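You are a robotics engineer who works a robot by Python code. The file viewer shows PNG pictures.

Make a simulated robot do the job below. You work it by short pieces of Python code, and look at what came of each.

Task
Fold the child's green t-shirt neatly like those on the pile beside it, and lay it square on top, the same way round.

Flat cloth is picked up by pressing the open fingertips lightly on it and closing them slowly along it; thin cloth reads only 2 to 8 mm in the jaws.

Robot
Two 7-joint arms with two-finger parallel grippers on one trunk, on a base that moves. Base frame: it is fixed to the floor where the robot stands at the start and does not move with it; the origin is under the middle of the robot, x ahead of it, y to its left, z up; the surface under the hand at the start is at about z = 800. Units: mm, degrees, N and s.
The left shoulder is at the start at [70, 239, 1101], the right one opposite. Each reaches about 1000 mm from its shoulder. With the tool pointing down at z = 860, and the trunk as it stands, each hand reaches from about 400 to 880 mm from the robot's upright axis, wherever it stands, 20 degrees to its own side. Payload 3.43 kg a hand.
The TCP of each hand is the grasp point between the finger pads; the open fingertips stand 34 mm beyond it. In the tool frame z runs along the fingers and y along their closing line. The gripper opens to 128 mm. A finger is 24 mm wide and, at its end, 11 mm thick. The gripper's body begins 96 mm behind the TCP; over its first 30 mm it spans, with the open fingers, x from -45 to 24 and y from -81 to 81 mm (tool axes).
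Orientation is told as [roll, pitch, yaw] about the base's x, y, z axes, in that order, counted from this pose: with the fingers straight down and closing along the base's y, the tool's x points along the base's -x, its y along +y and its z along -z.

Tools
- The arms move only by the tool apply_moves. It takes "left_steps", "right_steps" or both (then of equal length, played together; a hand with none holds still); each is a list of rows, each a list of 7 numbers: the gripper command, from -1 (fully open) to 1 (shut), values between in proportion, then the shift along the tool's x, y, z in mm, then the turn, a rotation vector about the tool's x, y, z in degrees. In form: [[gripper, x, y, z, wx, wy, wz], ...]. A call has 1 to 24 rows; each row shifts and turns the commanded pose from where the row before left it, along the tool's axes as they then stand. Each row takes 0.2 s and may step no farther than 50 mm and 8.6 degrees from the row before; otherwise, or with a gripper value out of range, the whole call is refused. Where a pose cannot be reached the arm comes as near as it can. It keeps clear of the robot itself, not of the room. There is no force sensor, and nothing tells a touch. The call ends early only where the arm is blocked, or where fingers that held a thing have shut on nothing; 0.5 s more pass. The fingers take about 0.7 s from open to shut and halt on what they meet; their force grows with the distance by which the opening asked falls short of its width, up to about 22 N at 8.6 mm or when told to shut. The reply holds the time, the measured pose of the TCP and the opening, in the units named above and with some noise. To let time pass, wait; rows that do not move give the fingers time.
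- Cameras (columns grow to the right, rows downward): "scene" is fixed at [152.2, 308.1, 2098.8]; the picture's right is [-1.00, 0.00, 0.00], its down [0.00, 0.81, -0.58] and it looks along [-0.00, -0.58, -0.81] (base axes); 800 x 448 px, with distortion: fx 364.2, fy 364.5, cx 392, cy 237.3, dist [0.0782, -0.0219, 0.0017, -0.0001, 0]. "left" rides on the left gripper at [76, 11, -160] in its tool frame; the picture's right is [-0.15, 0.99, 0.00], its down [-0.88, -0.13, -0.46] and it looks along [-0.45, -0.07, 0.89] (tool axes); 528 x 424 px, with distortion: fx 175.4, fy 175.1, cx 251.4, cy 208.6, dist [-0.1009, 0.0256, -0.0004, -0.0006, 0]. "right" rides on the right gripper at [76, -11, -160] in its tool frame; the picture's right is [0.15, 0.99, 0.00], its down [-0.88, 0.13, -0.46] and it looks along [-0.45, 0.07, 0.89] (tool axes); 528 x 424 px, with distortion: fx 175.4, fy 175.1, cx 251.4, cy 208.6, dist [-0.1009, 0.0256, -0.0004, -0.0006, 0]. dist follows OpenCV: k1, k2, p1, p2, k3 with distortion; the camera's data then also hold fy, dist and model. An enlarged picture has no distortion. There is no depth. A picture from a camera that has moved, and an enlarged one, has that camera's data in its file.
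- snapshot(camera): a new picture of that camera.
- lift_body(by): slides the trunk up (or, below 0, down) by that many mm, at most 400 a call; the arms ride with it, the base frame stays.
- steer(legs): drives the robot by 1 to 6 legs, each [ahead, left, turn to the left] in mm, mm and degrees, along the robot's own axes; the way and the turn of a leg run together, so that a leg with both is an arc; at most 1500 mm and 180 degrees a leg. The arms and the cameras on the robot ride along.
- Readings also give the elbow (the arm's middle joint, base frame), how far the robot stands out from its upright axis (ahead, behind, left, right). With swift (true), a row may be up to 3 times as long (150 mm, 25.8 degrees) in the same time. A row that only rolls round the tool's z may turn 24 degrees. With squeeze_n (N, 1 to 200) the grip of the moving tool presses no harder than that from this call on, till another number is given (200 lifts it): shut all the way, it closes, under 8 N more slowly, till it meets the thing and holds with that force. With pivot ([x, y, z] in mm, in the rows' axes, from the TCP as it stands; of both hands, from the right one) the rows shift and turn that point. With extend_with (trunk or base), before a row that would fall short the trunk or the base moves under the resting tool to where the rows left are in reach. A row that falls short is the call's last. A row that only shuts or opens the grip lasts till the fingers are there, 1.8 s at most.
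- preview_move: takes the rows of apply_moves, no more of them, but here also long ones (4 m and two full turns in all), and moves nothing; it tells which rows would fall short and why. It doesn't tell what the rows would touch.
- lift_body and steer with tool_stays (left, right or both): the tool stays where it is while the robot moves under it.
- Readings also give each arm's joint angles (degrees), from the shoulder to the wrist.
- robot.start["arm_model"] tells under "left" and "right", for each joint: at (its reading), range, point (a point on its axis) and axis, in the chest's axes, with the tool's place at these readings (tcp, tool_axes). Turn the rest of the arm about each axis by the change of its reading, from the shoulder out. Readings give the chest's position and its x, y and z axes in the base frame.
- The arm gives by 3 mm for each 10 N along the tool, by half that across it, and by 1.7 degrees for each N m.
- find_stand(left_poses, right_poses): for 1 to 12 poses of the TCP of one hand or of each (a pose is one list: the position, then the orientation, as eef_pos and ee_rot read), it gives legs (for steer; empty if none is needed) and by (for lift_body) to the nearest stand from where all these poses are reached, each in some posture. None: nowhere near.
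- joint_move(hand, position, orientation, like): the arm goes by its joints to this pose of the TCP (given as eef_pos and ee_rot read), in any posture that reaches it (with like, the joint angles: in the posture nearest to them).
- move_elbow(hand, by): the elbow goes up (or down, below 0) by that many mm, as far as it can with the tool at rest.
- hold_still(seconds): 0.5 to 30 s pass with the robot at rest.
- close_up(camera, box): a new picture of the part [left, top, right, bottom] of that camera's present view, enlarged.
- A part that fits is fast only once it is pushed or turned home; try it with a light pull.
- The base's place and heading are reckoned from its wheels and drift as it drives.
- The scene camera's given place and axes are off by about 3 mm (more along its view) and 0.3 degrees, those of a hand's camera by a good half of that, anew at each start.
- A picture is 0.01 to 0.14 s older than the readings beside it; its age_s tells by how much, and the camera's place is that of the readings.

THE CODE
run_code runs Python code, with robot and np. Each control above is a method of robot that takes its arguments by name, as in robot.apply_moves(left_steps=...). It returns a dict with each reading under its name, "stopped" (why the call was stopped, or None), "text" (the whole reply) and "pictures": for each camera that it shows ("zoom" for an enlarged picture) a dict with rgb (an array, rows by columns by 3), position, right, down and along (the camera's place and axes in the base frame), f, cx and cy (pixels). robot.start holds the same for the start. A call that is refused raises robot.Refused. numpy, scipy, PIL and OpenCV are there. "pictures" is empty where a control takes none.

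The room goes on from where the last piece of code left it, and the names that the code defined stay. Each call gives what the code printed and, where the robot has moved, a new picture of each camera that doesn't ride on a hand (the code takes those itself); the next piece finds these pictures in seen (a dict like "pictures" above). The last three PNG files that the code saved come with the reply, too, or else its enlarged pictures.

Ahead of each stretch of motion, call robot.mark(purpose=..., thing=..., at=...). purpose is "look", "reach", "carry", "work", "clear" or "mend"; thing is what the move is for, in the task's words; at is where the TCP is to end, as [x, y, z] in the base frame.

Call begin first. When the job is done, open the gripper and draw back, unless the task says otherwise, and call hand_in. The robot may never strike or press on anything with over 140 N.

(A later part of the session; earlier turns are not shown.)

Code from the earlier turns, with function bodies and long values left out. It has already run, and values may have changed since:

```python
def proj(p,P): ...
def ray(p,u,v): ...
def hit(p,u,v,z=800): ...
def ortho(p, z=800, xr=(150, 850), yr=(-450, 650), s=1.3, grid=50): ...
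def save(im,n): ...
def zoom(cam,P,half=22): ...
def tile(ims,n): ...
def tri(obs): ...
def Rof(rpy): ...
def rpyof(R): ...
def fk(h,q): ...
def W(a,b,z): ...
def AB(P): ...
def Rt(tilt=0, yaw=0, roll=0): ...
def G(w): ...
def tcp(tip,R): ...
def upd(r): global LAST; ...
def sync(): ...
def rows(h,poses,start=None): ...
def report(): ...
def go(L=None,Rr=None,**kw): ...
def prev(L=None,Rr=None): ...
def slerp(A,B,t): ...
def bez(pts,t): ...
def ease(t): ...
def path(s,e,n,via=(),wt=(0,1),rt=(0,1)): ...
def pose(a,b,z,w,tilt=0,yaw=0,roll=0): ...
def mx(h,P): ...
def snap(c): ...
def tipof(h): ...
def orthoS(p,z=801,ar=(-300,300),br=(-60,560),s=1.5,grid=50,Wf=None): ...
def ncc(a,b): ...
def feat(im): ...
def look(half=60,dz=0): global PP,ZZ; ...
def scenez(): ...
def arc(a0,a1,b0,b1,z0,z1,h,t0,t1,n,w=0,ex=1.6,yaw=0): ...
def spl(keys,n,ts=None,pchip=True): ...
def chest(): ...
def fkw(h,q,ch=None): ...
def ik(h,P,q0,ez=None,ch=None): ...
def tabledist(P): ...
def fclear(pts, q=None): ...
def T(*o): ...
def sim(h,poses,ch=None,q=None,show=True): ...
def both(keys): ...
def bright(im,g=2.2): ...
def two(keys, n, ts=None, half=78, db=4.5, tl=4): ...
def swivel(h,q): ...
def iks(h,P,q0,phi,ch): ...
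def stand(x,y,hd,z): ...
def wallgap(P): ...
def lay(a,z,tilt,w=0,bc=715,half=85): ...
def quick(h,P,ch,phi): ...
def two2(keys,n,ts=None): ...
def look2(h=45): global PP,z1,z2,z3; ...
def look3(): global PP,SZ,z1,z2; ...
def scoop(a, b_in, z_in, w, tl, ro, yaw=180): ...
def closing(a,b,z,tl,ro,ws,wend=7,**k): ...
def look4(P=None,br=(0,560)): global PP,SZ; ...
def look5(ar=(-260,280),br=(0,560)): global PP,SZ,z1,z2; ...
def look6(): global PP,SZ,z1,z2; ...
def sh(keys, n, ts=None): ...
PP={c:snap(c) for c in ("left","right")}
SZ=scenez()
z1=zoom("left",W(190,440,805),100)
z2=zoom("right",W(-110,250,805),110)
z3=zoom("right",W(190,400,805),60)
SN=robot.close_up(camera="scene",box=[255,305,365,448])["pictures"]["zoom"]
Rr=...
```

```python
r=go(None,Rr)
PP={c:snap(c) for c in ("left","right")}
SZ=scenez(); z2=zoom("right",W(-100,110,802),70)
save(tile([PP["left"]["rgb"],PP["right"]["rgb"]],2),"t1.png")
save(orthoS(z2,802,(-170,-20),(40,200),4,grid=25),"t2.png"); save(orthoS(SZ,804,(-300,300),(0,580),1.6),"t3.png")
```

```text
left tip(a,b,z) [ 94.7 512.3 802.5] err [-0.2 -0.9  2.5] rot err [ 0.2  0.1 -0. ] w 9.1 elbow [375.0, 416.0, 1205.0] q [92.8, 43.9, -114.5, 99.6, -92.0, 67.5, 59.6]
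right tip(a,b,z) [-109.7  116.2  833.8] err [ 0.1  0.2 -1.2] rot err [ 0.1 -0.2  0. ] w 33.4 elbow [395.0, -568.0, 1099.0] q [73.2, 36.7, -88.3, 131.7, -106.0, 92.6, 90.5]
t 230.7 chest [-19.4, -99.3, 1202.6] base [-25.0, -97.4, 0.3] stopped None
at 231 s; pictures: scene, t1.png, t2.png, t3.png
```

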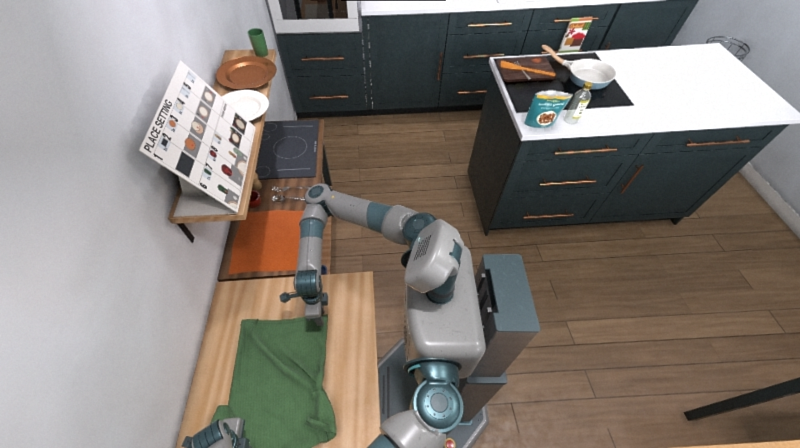

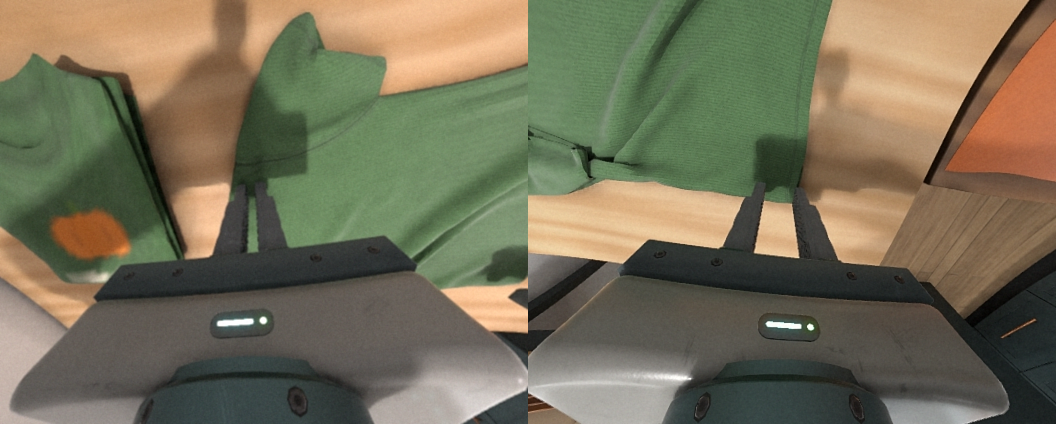

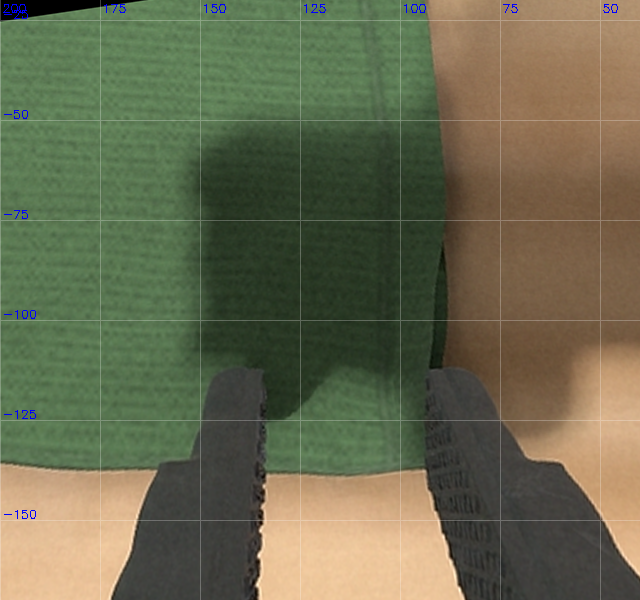

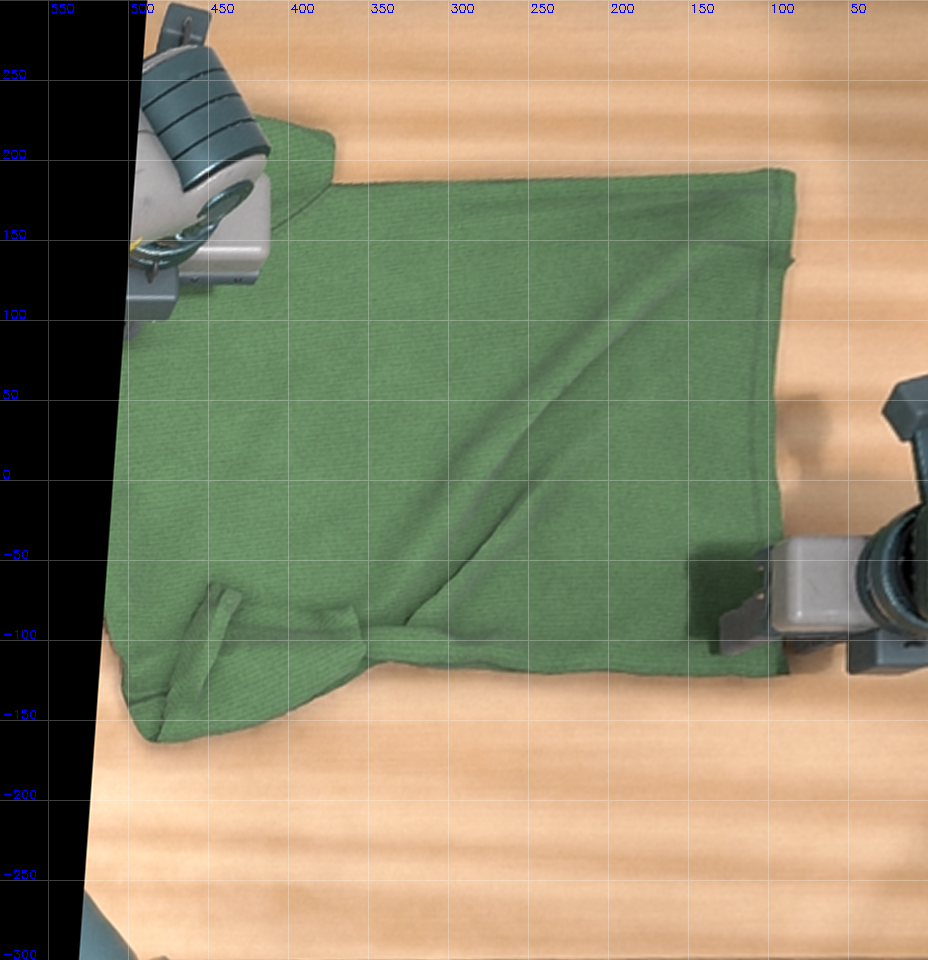

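```python
z2=zoom("right",W(-105,100,803),30)
S2=robot.close_up(camera="scene",box=[300,308,340,338])["pictures"]["zoom"]
z3=zoom("right",W(-115,330,808),35)
save(bright(z2["rgb"]),"t1.png"); save(S2["rgb"],"t2.png"); save(z3["rgb"],"t3.png")
```

```text
at 231 s; pictures: t1.png, t2.png, t3.png
```

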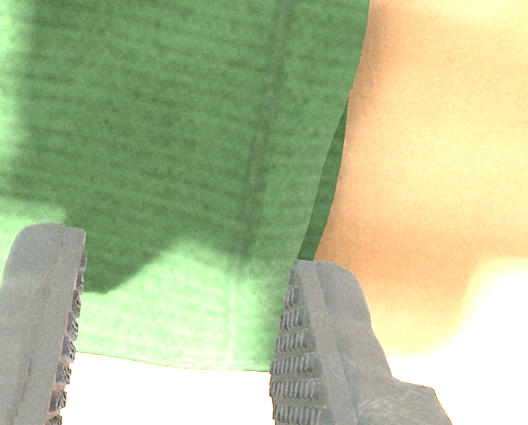

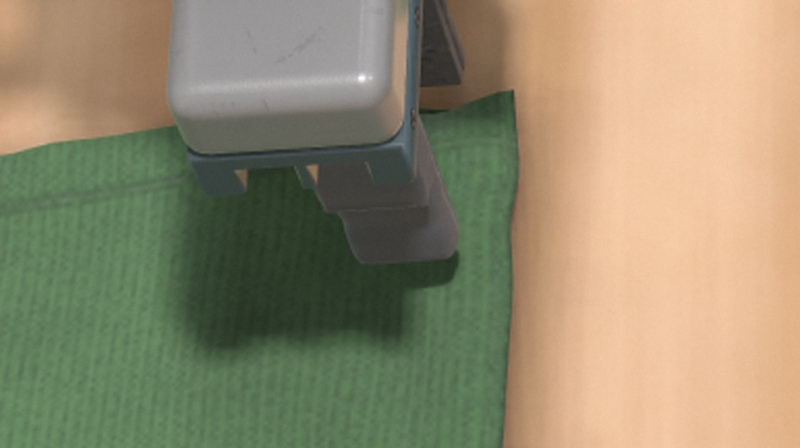

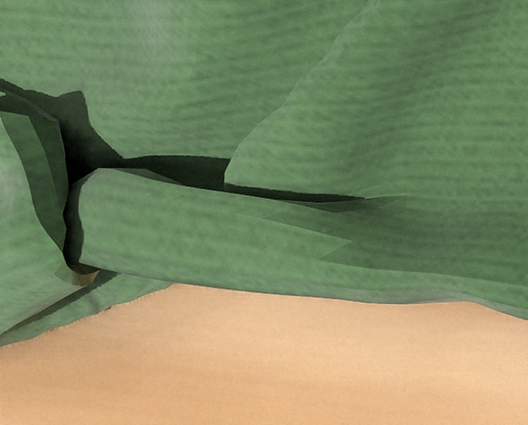

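```python
robot.mark(purpose="mend",thing="green t-shirt (near hem corner)",at=[float(x) for x in pose(-116,116,799.3,34,0,180,0)[0]])
Rr=spl([(-110,116,835,34,0,180,0),(-111,116,813,34,0,180,0),(-116,116,799.3,34,0,180,0)],4,[0,0.45,1])+[pose(-116,116,799.3,34,0,180,0)]
r=go(None,Rr)
z2=zoom("right",tipof("right"),45); save(z2["rgb"],"t1.png")
```

```text
left tip(a,b,z) [ 94.6 512.2 802.5] err [-0.3 -0.9  2.5] rot err [ 0.1  0.1 -0. ] w 9.1 elbow [375.0, 416.0, 1205.0] q [92.7, 43.9, -114.5, 99.6, -92.0, 67.4, 59.6]
right tip(a,b,z) [-114.   116.4  802.2] err [1.7 0.5 2.9] rot err [ 0.  -0.4  0. ] w 33.4 elbow [388.0, -568.0, 1078.0] q [69.8, 36.7, -90.2, 130.8, -110.8, 91.3, 89.9]
t 232.0 chest [-19.7, -99.2, 1202.8] base [-25.0, -97.5, 0.3] stopped None
at 232 s; pictures: scene, t1.png
```

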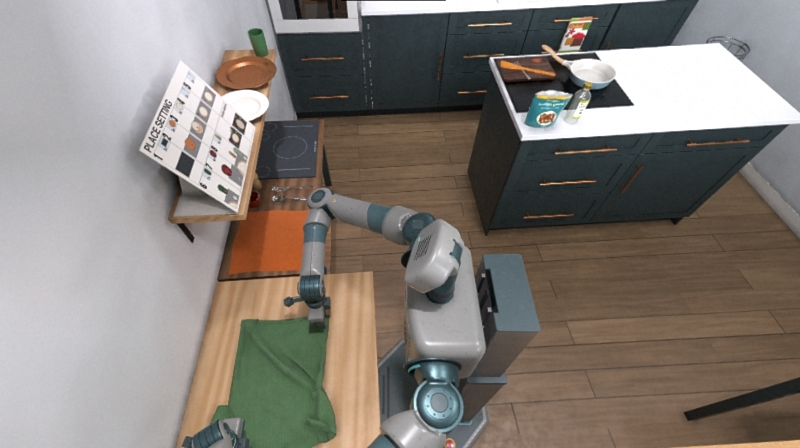

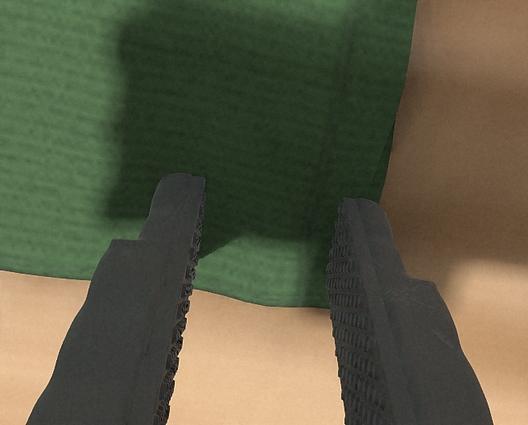

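```python
Rr=[pose(-116,116,799.3,w,0,180,0) for w in (29,24,19,14,9,4,0,0)]+[pose(-117,116,806,0,0,180,0),pose(-121,115,814,0,-1,180,0)]
r=go(None,Rr)
z2=zoom("right",tipof("right"),50); SZ=scenez()
save(z2["rgb"],"t1.png"); save(SZ["rgb"],"t2.png")
```

```text
left tip(a,b,z) [ 94.7 512.3 802.5] err [-0.2 -0.9  2.5] rot err [ 0.2  0.1 -0.1] w 9.1 elbow [375.0, 416.0, 1205.0] q [92.8, 43.9, -114.5, 99.6, -92.0, 67.5, 59.6]
right tip(a,b,z) [-120.2  115.1  813.1] err [ 0.6  0.2 -0.9] rot err [ 0.  -0.3  0. ] w 3.0 elbow [389.0, -570.0, 1083.0] q [70.6, 36.9, -89.2, 131.7, -108.3, 92.1, 90.4]
t 241.0 chest [-19.4, -99.3, 1202.6] base [-25.0, -97.4, 0.3] stopped None
at 241 s; pictures: scene, t1.png, t2.png
```

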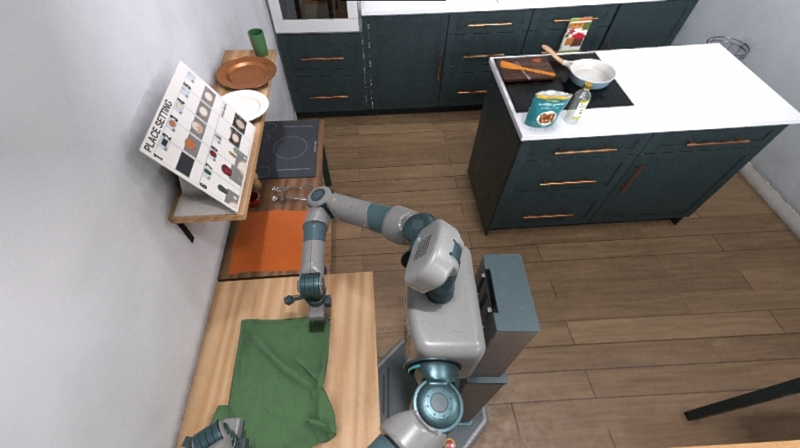

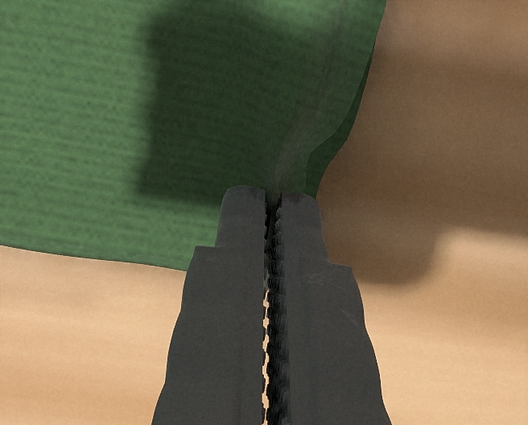

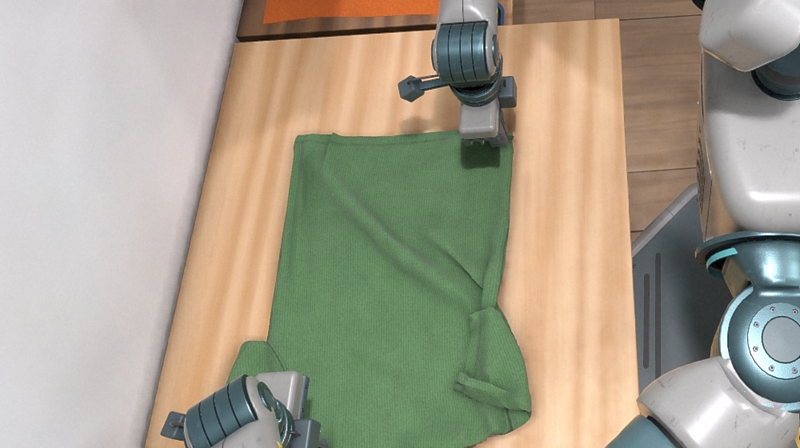

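```python
robot.mark(purpose="mend",thing="green t-shirt (pull the hem flat)",at=[float(x) for x in pose(-152,101,814,0,-6,180,0)[0]])
Rr=spl([(-121,115,814,0,-1,180,0),(-152,101,814,0,-6,180,0)],4)
sim("right",Rr[-1:])
r=go(None,Rr)
PP={c:snap(c) for c in ("left","right")}
SZ=scenez()
save(tile([PP["left"]["rgb"],PP["right"]["rgb"]],2),"t1.png")
save(SZ["rgb"],"t2.png"); save(orthoS(SZ,804,(-300,300),(0,580),1.6),"t3.png")
```

```text
r [  70.   39.  -89.  133. -103.   92.   89.] err 0.0 margin 11.0 j 4 elbow [ 378. -584. 1083.] wrist [ 391. -246. 1083.]
left tip(a,b,z) [ 94.7 512.3 802.5] err [-0.2 -0.9  2.5] rot err [ 0.2  0.1 -0. ] w 9.1 elbow [375.0, 416.0, 1205.0] q [92.8, 43.9, -114.5, 99.6, -92.0, 67.5, 59.6]
right tip(a,b,z) [-151.1  102.1  812.9] err [ 0.7  1.1 -1.1] rot err [ 0.1 -0.1 -0. ] w 3.0 elbow [378.0, -583.0, 1081.0] q [69.6, 39.1, -88.7, 133.1, -103.7, 92.2, 89.7]
t 242.5 chest [-19.4, -99.4, 1202.6] base [-25.0, -97.4, 0.3] stopped None
at 243 s; pictures: scene, t1.png, t2.png, t3.png
```

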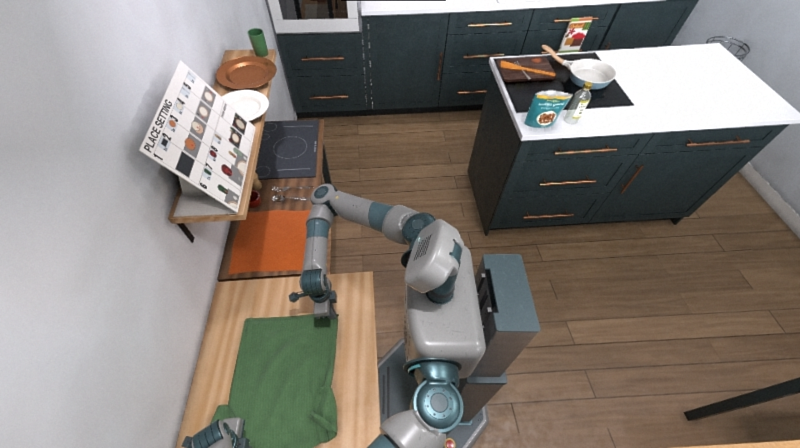

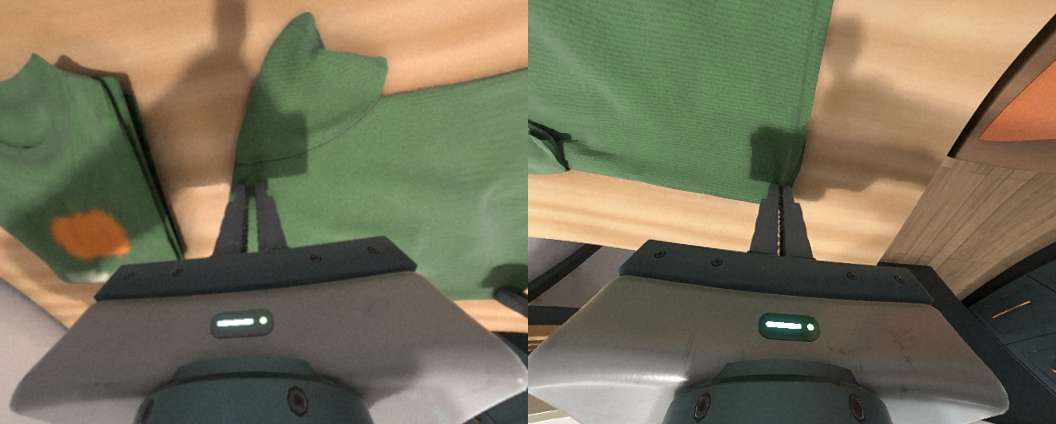

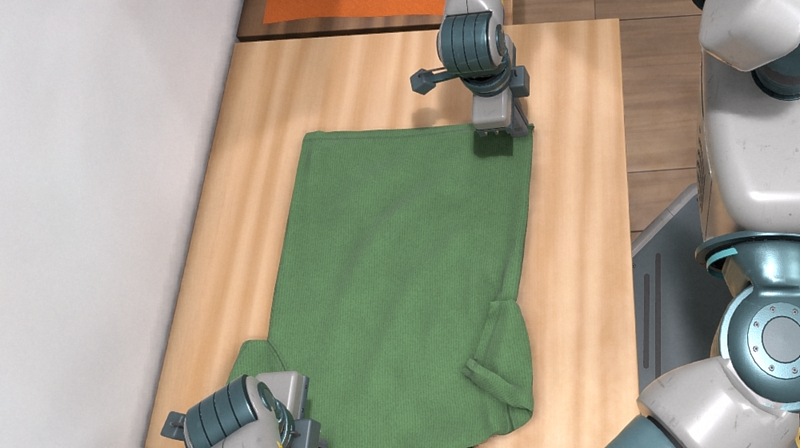

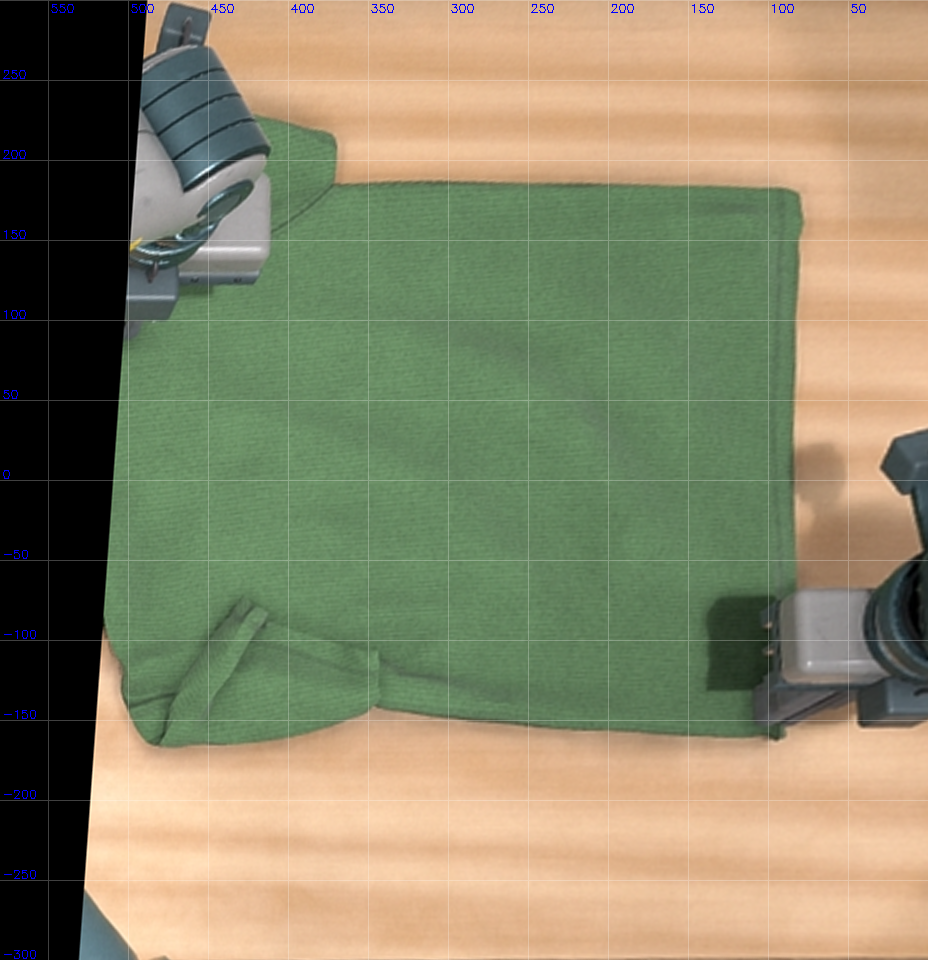

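```python
L=spl([(95,513,800,10,0,180,0),(88,511,835,12,0,180,0),(0,470,870,24,-3,180,0),(-105,405,855,34,-6,180,0)],11,[0,0.2,0.6,1])
print(prev(L)[:300],mx("left",L)); q=sim("left",L[2::4]+L[-1:])
sim("left",[pose(-115,400,804,34,-6,180,0),pose(-170,420,880,34,-20,180,0),pose(-215,430,900,34,-30,180,0),pose(-250,430,830,34,-35,180,0)],q=q)
```

```text
every row is in reach (np.float64(31.1), np.float64(0.9))
   l [  96.   45. -114.  103.  -90.   71.   61.] err 0.0 margin 33.0 j 3 elbow [ 369.  424. 1226.] wrist [ 567.  174. 1114.]
   l [  99.   45. -113.  118.  -89.   73.   75.] err 0.0 margin 26.0 j 4 elbow [ 369.  422. 1242.] wrist [ 496.  127. 1140.]
   l [  96.   38. -113.  131.  -92.   72.   95.] err 0.0 margin 13.0 j 4 elbow [ 401.  382. 1229.] wrist [ 417.   61. 1124.]
   l [  96.   38. -113.  131.  -92.   72.   95.] err 0.0 margin 13.0 j 4 elbow [ 401.  382. 1229.] wrist [ 417.   61. 1124.]
   l [  91.   36. -115.  130. -100.   70.   98.] err 0.0 margin 14.0 j 4 elbow [ 409.  371. 1192.] wrist [ 408.   55. 1073.]
   l [  95.   41. -110.  132.  -77.   74.   89.] err 0.0 margin 12.0 j 4 elbow [ 388.  400. 1224.] wrist [ 415.   76. 1134.]
   l [  95.   43. -109.  133.  -67.   76.   86.] err 0.0 margin 11.0 j 4 elbow [ 380.  411. 1219.] wrist [ 412.   85. 1134.]
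   l [  86.   42. -114.  131.  -74.   72.   86.] err 0.0 margin 13.0 j 4 elbow [ 384.  403. 1163.] wrist [ 397.   84. 1051.]
at 243 s; pictures: scene
```

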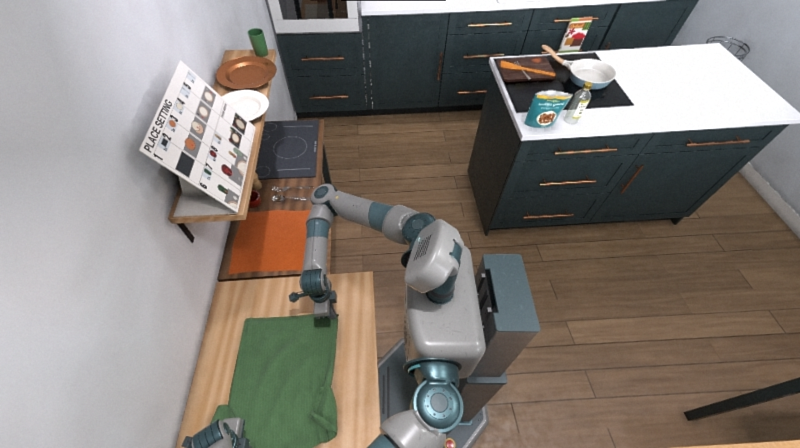

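```python
L=spl([(95,513,800,10,0,180,0),(88,511,835,12,0,180,0),(-10,470,875,24,-3,180,0),(-130,410,860,40,-8,180,0)],12,[0,0.2,0.6,1])
robot.mark(purpose="reach",thing="green t-shirt (near sleeve)",at=[float(x) for x in L[-1][0]])
r=go(L)
PP={c:snap(c) for c in ("left","right")}
SZ=scenez(); z1=zoom("left",W(-110,430,808),85); z2=zoom("right",W(-130,430,808),30)
save(tile([PP["left"]["rgb"],PP["right"]["rgb"],z1["rgb"],z2["rgb"]],2),"t1.png")
save(orthoS(PP["left"],805,(-200,300),(250,640),2,grid=50),"t2.png"); save(orthoS(z1,808,(-200,-20),(310,560),3.6,grid=25),"t3.png")
```

```text
left tip(a,b,z) [-130.6  409.5  860.3] err [-0.5 -0.5  0.3] rot err [-0.2  0.1  0. ] w 40.3 elbow [397.0, 387.0, 1234.0] q [96.9, 39.0, -113.1, 134.5, -91.3, 71.6, 97.4]
right tip(a,b,z) [-150.9  101.7  812.7] err [ 1.   0.7 -1.3] rot err [ 0.2  0.  -0. ] w 3.0 elbow [379.0, -584.0, 1084.0] q [70.1, 39.2, -89.4, 133.1, -103.8, 91.6, 89.8]
t 246.1 chest [-18.9, -99.4, 1203.5] base [-25.0, -97.4, 0.3] stopped None
at 246 s; pictures: scene, t1.png, t2.png, t3.png
```

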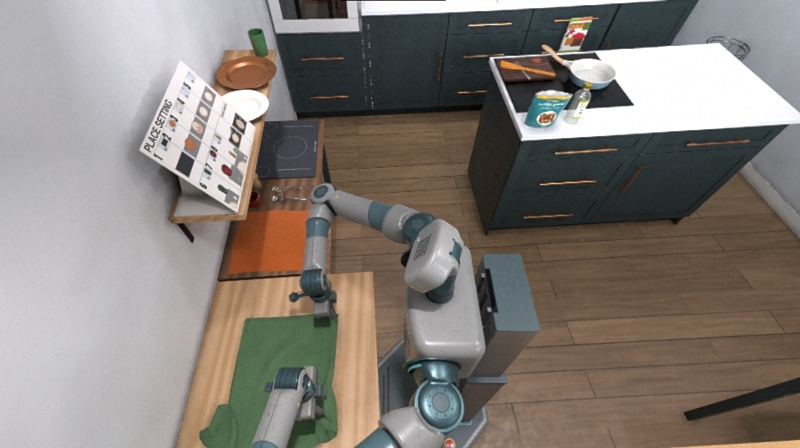

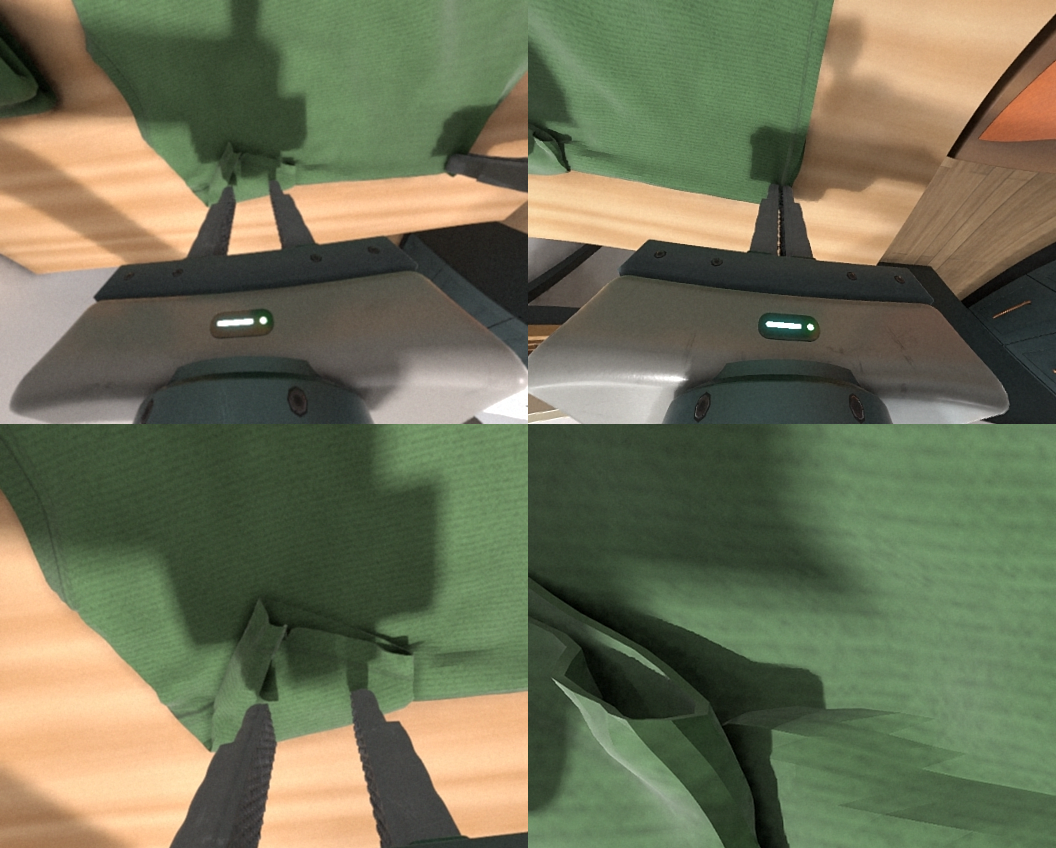

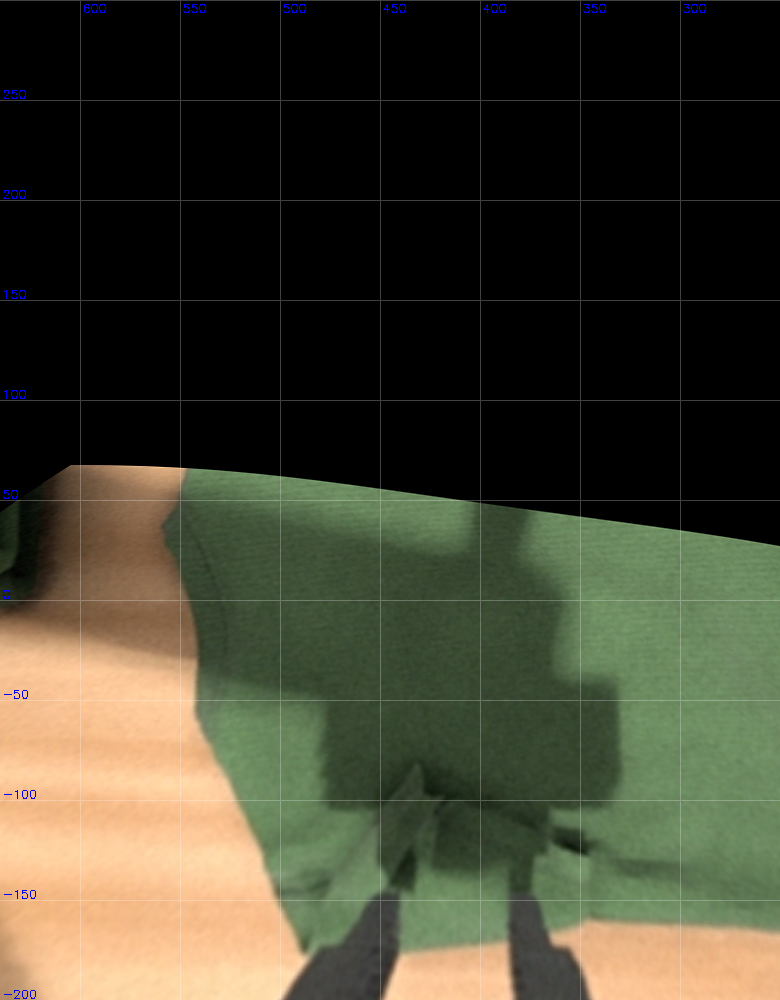

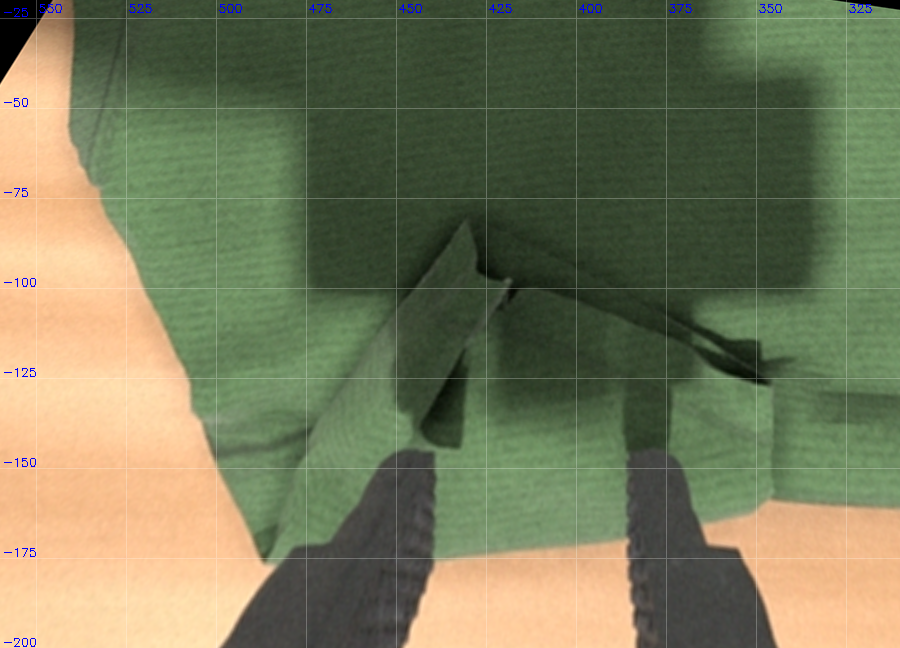

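```python
z1=zoom("left",W(-115,420,812),40); z2=robot.close_up(camera="right",box=[0,110,75,170])["pictures"]["zoom"]
S2=robot.close_up(camera="scene",box=[290,385,345,448])["pictures"]["zoom"]
save(bright(z1["rgb"]),"t1.png"); save(bright(z2["rgb"]),"t2.png"); save(S2["rgb"],"t3.png")
print(z1["rgb"].shape,z2["rgb"].shape,S2["rgb"].shape)
```

```text
(425, 528, 3) (425, 528, 3) (448, 800, 3)
at 246 s; pictures: t1.png, t2.png, t3.png
```

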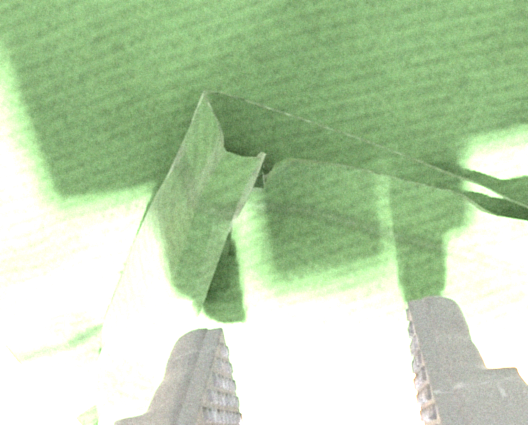

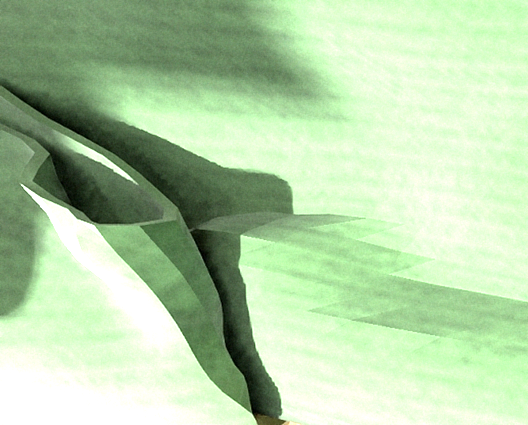

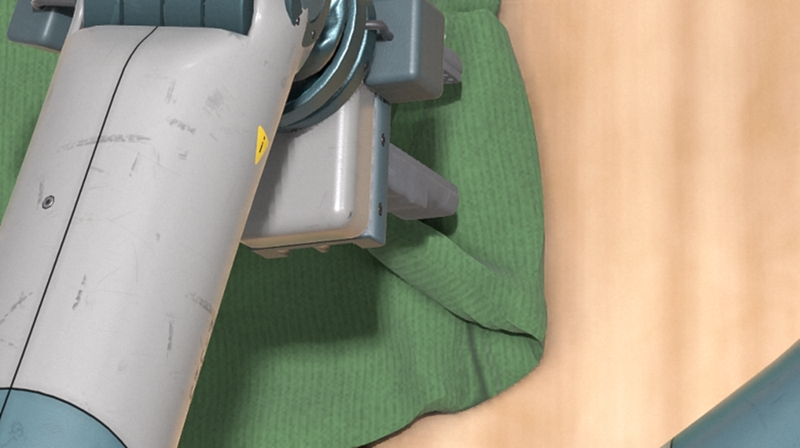

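```python
print("peak",T((z1,264,153),(z2,20,183)))
print("kink",T((z1,285,159),(z2,97,222)))
for z in (805,812,820,830,840):
    print(z,"tip",AB(hit(z1,205,91,z)).round(),"peak",AB(hit(z1,264,153,z)).round(),"lowcorner R",AB(hit(z2,177,208,z)).round(),"peak R",AB(hit(z2,20,183,z)).round(), 'cuff mid',AB(hit(z1,390,172,z)).round())
```

```text
peak (array([-120.,  420.,  781.]), [13.58, 13.58])
kink (array([-125. ,  414.3,  777.9]), [14.9, 14.9])
805 tip [-81. 430. 805.] peak [-99. 418. 805.] lowcorner R [-126.  367.  805.] peak R [-126.  390.  805.] cuff mid [-109.  386.  805.]
812 tip [-80. 429. 812.] peak [-97. 418. 812.] lowcorner R [-123.  357.  812.] peak R [-123.  380.  812.] cuff mid [-106.  387.  812.]
820 tip [-78. 428. 820.] peak [-94. 417. 820.] lowcorner R [-120.  347.  820.] peak R [-120.  369.  820.] cuff mid [-104.  387.  820.]
830 tip [-76. 427. 830.] peak [-91. 416. 830.] lowcorner R [-117.  334.  830.] peak R [-117.  354.  830.] cuff mid [-100.  388.  830.]
840 tip [-73. 426. 840.] peak [-88. 415. 840.] lowcorner R [-113.  320.  840.] peak R [-113.  340.  840.] cuff mid [-97. 388. 840.]
at 246 s; pictures: none, as the robot has not moved
```

```python
L=spl([(-130,410,860,40,-8,180,0),(-108,430,840,52,-5,180,0),(-104,434,806,52,-4,180,0)],6,[0,0.5,1])
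robot.mark(purpose="reach",thing="green t-shirt (near sleeve)",at=[float(x) for x in L[-1][0]])
r=go(L)
z1=zoom("left",tipof("left"),50); save(bright(z1["rgb"]),"t1.png"); save(z1["rgb"],"t2.png")
```

```text
left tip(a,b,z) [-104.7  433.6  805.7] err [-0.5 -0.5 -0.3] rot err [-0.   0.2  0. ] w 50.2 elbow [387.0, 402.0, 1202.0] q [92.4, 41.5, -117.4, 131.7, -102.2, 69.3, 95.2]
right tip(a,b,z) [-150.8  101.8  812.8] err [ 1.1  0.8 -1.2] rot err [ 0.2 -0.1 -0. ] w 3.0 elbow [379.0, -584.0, 1084.0] q [70.2, 39.2, -89.4, 133.1, -103.6, 91.6, 89.8]
t 247.8 chest [-18.9, -99.3, 1202.6] base [-25.0, -97.5, 0.3] stopped None
at 248 s; pictures: scene, t1.png, t2.png
```

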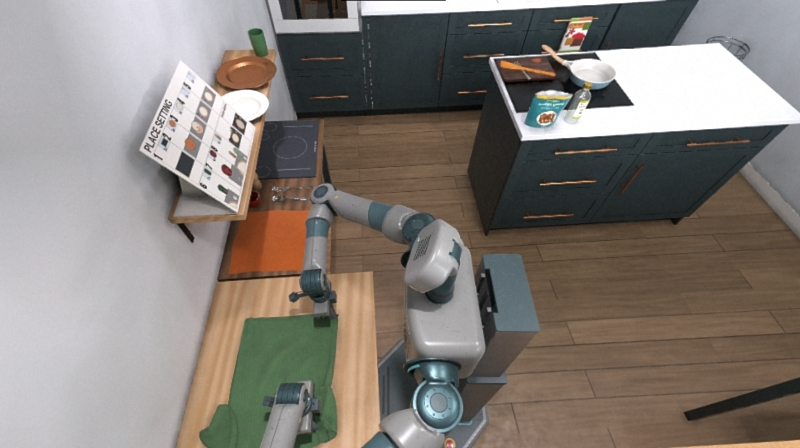

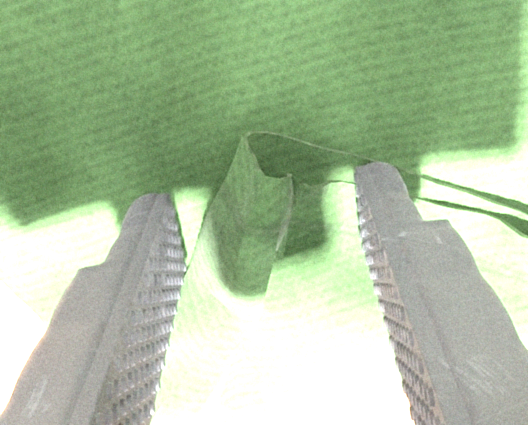

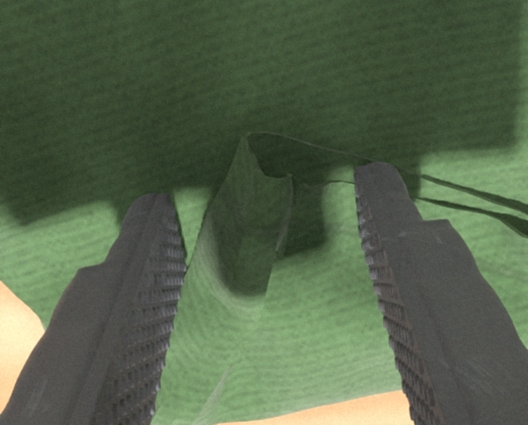

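```python
L=[pose(-104,434,806,w,-4,180,0) for w in (40,30,20,10,0,0)]+[pose(-105,435,818,0,-5,180,0),pose(-112,437,840,0,-7,180,0)]
r=go(L)
z1=zoom("left",tipof("left")-[0,0,15],60); z2=robot.close_up(camera="right",box=[0,90,100,170])["pictures"]["zoom"]
save(tile([z1["rgb"],z2["rgb"]],2),"t1.png"); SZ=scenez(); save(SZ["rgb"],"t2.png")
```

```text
left tip(a,b,z) [-113.   436.5  839.3] err [-0.8 -0.4 -0.7] rot err [-0.2  0.2  0. ] w 3.8 elbow [379.0, 411.0, 1221.0] q [95.4, 43.0, -114.9, 132.5, -94.4, 71.1, 92.1]
right tip(a,b,z) [-150.8  101.8  812.7] err [ 1.1  0.8 -1.3] rot err [ 0.2  0.  -0. ] w 3.0 elbow [379.0, -584.0, 1084.0] q [70.2, 39.2, -89.4, 133.1, -103.6, 91.6, 89.8]
t 261.1 chest [-18.9, -99.3, 1202.6] base [-25.0, -97.4, 0.3] stopped None
at 261 s; pictures: scene, t1.png, t2.png
```

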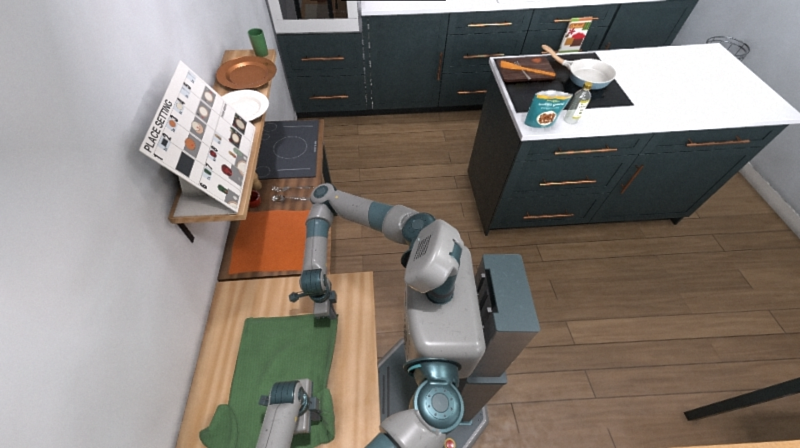

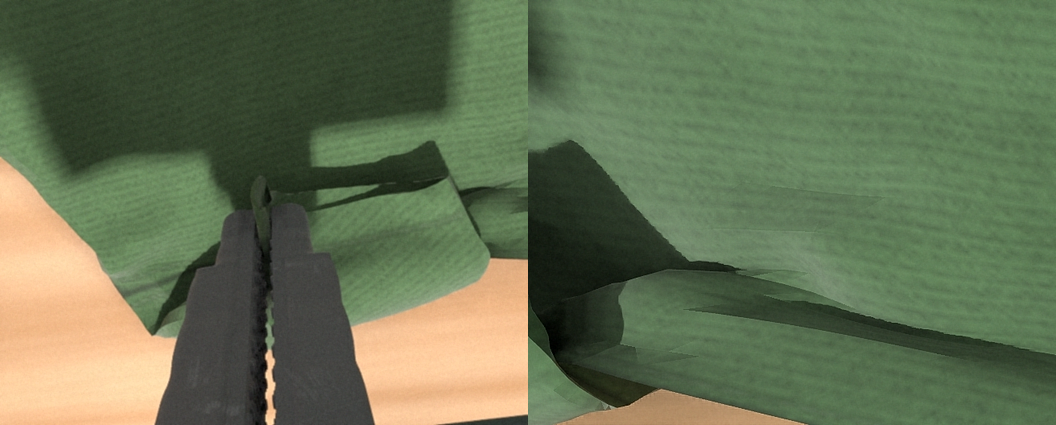

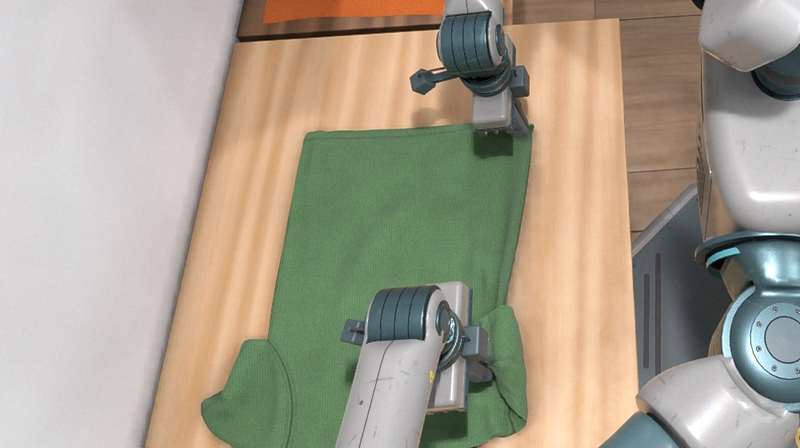

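```python
L=spl([(-112,437,840,0,-7,180,0),(-160,447,882,0,-17,180,0),(-212,460,880,0,-28,180,0),(-243,468,852,0,-34,180,0)],10)
Rr=spl([(-152,101,814,0,-6,180,0),(-152,102,818,0,-6,180,0),(-154,110,820,0,-7,180,0),(-156,119,818,0,-8,180,0)],10)
print(prev(L,Rr)[:300],mx("left",L)); sim("left",L[2::3]+L[-1:])
robot.mark(purpose="mend",thing="green t-shirt (draw the near sleeve and side out flat)",at=[float(x) for x in L[-1][0]])
r=go(L,Rr)
PP={c:snap(c) for c in ("left","right")}
SZ=scenez()
save(tile([PP["left"]["rgb"],PP["right"]["rgb"]],2),"t1.png")
save(SZ["rgb"],"t2.png"); save(orthoS(SZ,804,(-300,300),(0,580),1.6),"t3.png")
```

```text
every row is in reach (np.float64(22.1), np.float64(3.6))
   l [  98.   45. -112.  134.  -81.   74.   88.] err 0.0 margin 10.0 j 4 elbow [ 369.  423. 1237.] wrist [ 410.  101. 1141.]
   l [  96.   47. -113.  134.  -73.   75.   84.] err 0.0 margin 10.0 j 4 elbow [ 362.  433. 1222.] wrist [ 406.  113. 1123.]
   l [  92.   48. -115.  134.  -71.   74.   82.] err 0.0 margin 10.0 j 4 elbow [ 358.  438. 1201.] wrist [ 400.  121. 1091.]
   l [  91.   48. -116.  133.  -72.   74.   81.] err 0.0 margin 11.0 j 4 elbow [ 357.  438. 1191.] wrist [ 398.  123. 1076.]
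left tip(a,b,z) [-243.1  467.9  851.8] err [-0.  -0.  -0.3] rot err [0.2 0.2 0.4] w 3.8 elbow [356.0, 437.0, 1194.0] q [91.0, 47.7, -116.3, 133.7, -72.1, 73.0, 81.9]
right tip(a,b,z) [-155.2  120.6  816.7] err [ 0.7  1.5 -1.3] rot err [ 0.2  0.  -0. ] w 3.0 elbow [391.0, -565.0, 1081.0] q [70.2, 36.2, -88.8, 131.7, -101.1, 92.4, 91.3]
t 263.8 chest [-19.0, -99.0, 1203.1] base [-25.0, -97.4, 0.3] stopped None
at 264 s; pictures: scene, t1.png, t2.png, t3.png
```

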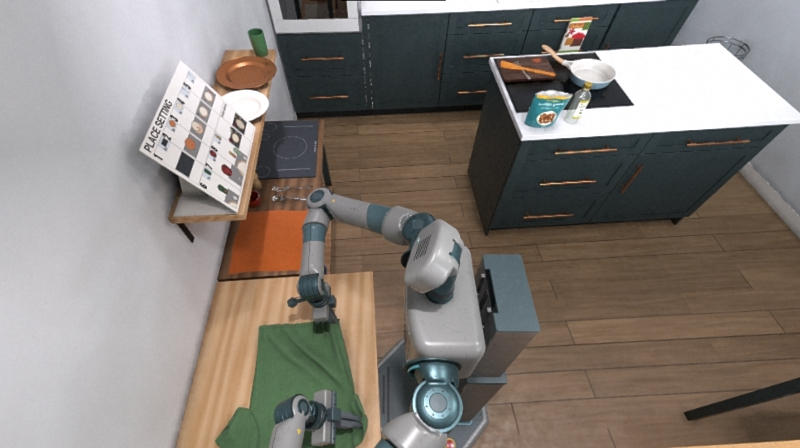

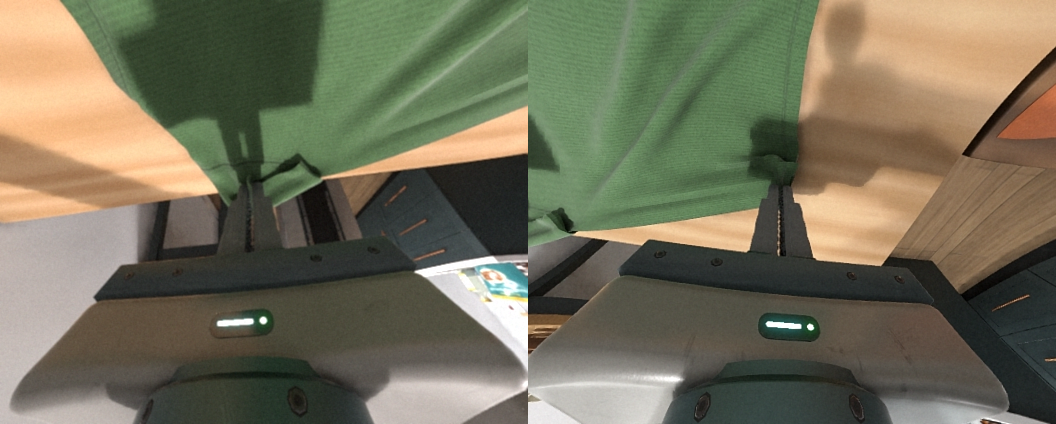

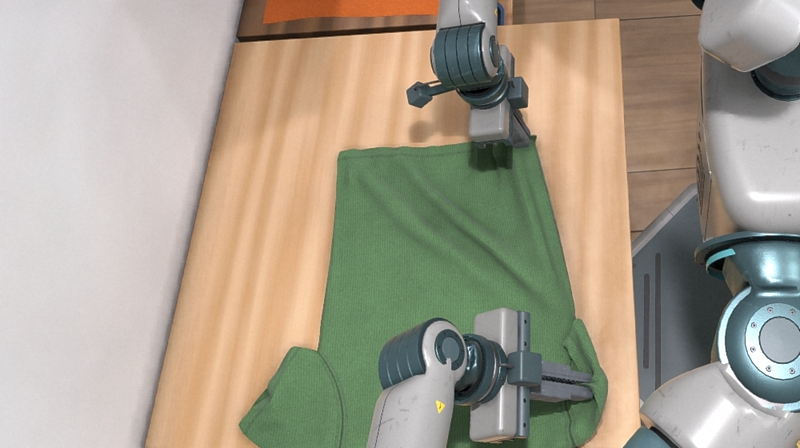

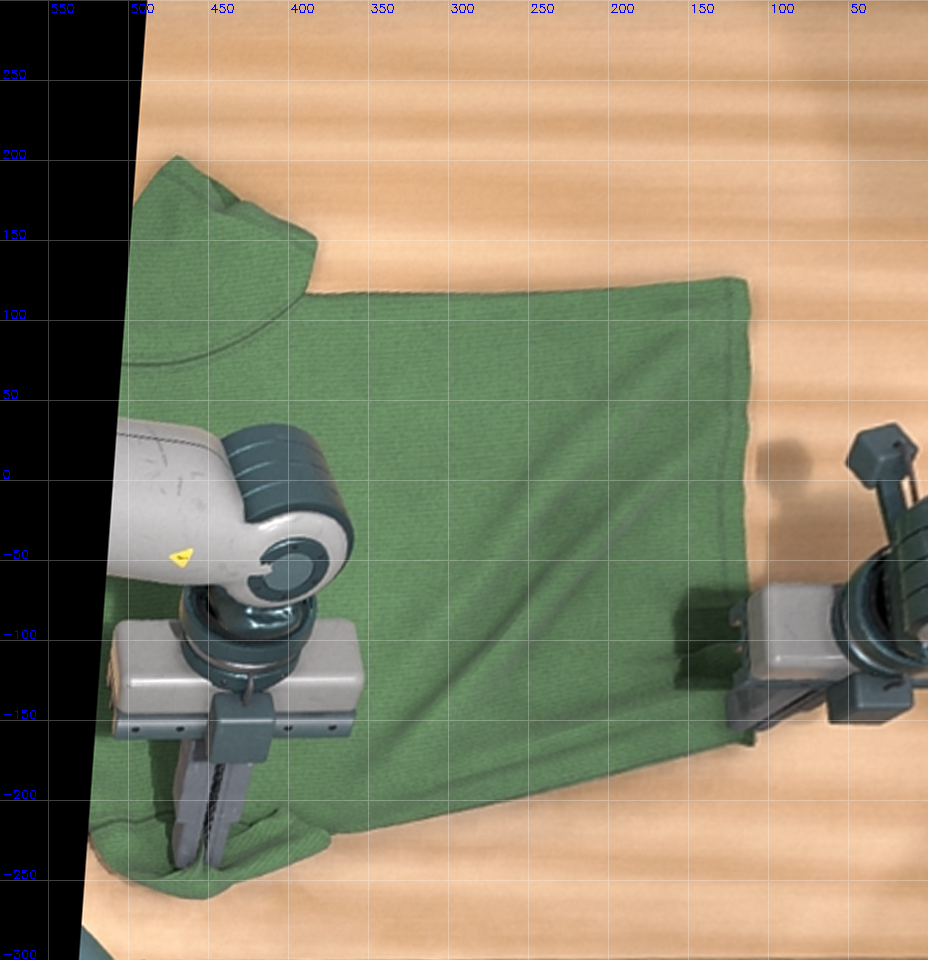

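```python
L=spl([(-243,468,852,0,-34,180,0),(-238,465,856,0,-32,180,0)],5)
Rr=spl([(-156,119,818,0,-8,180,0),(-214,122,816,0,-20,180,0)],5)
print(prev(L,Rr)[:300]); sim("right",Rr[-1:])
robot.mark(purpose="mend",thing="green t-shirt (pull the hem flat)",at=[float(x) for x in Rr[-1][0]])
r=go(L,Rr)
PP={c:snap(c) for c in ("left","right")}
SZ=scenez()
save(tile([PP["left"]["rgb"],PP["right"]["rgb"]],2),"t1.png")
save(SZ["rgb"],"t2.png"); save(orthoS(SZ,804,(-300,300),(0,580),1.6),"t3.png")
```

```text
every row is in reach
   r [ 68.  36. -89. 131. -91.  92.  91.] err 0.0 margin 13.0 j 4 elbow [ 386. -563. 1067.] wrist [ 392. -225. 1070.]
left tip(a,b,z) [-238.8  464.6  855.7] err [-0.6 -0.3 -0.4] rot err [-0.2  0.3  0.1] w 3.8 elbow [357.0, 437.0, 1199.0] q [91.7, 47.5, -115.7, 134.6, -73.1, 72.8, 83.1]
right tip(a,b,z) [-212.8  123.3  814.6] err [ 1.   1.3 -1.3] rot err [ 0.  -0.2 -0.1] w 3.0 elbow [386.0, -562.0, 1064.0] q [67.6, 35.8, -88.6, 131.3, -91.8, 92.6, 91.9]
t 265.4 chest [-19.1, -99.0, 1203.1] base [-25.0, -97.4, 0.3] stopped None
at 265 s; pictures: scene, t1.png, t2.png, t3.png
```

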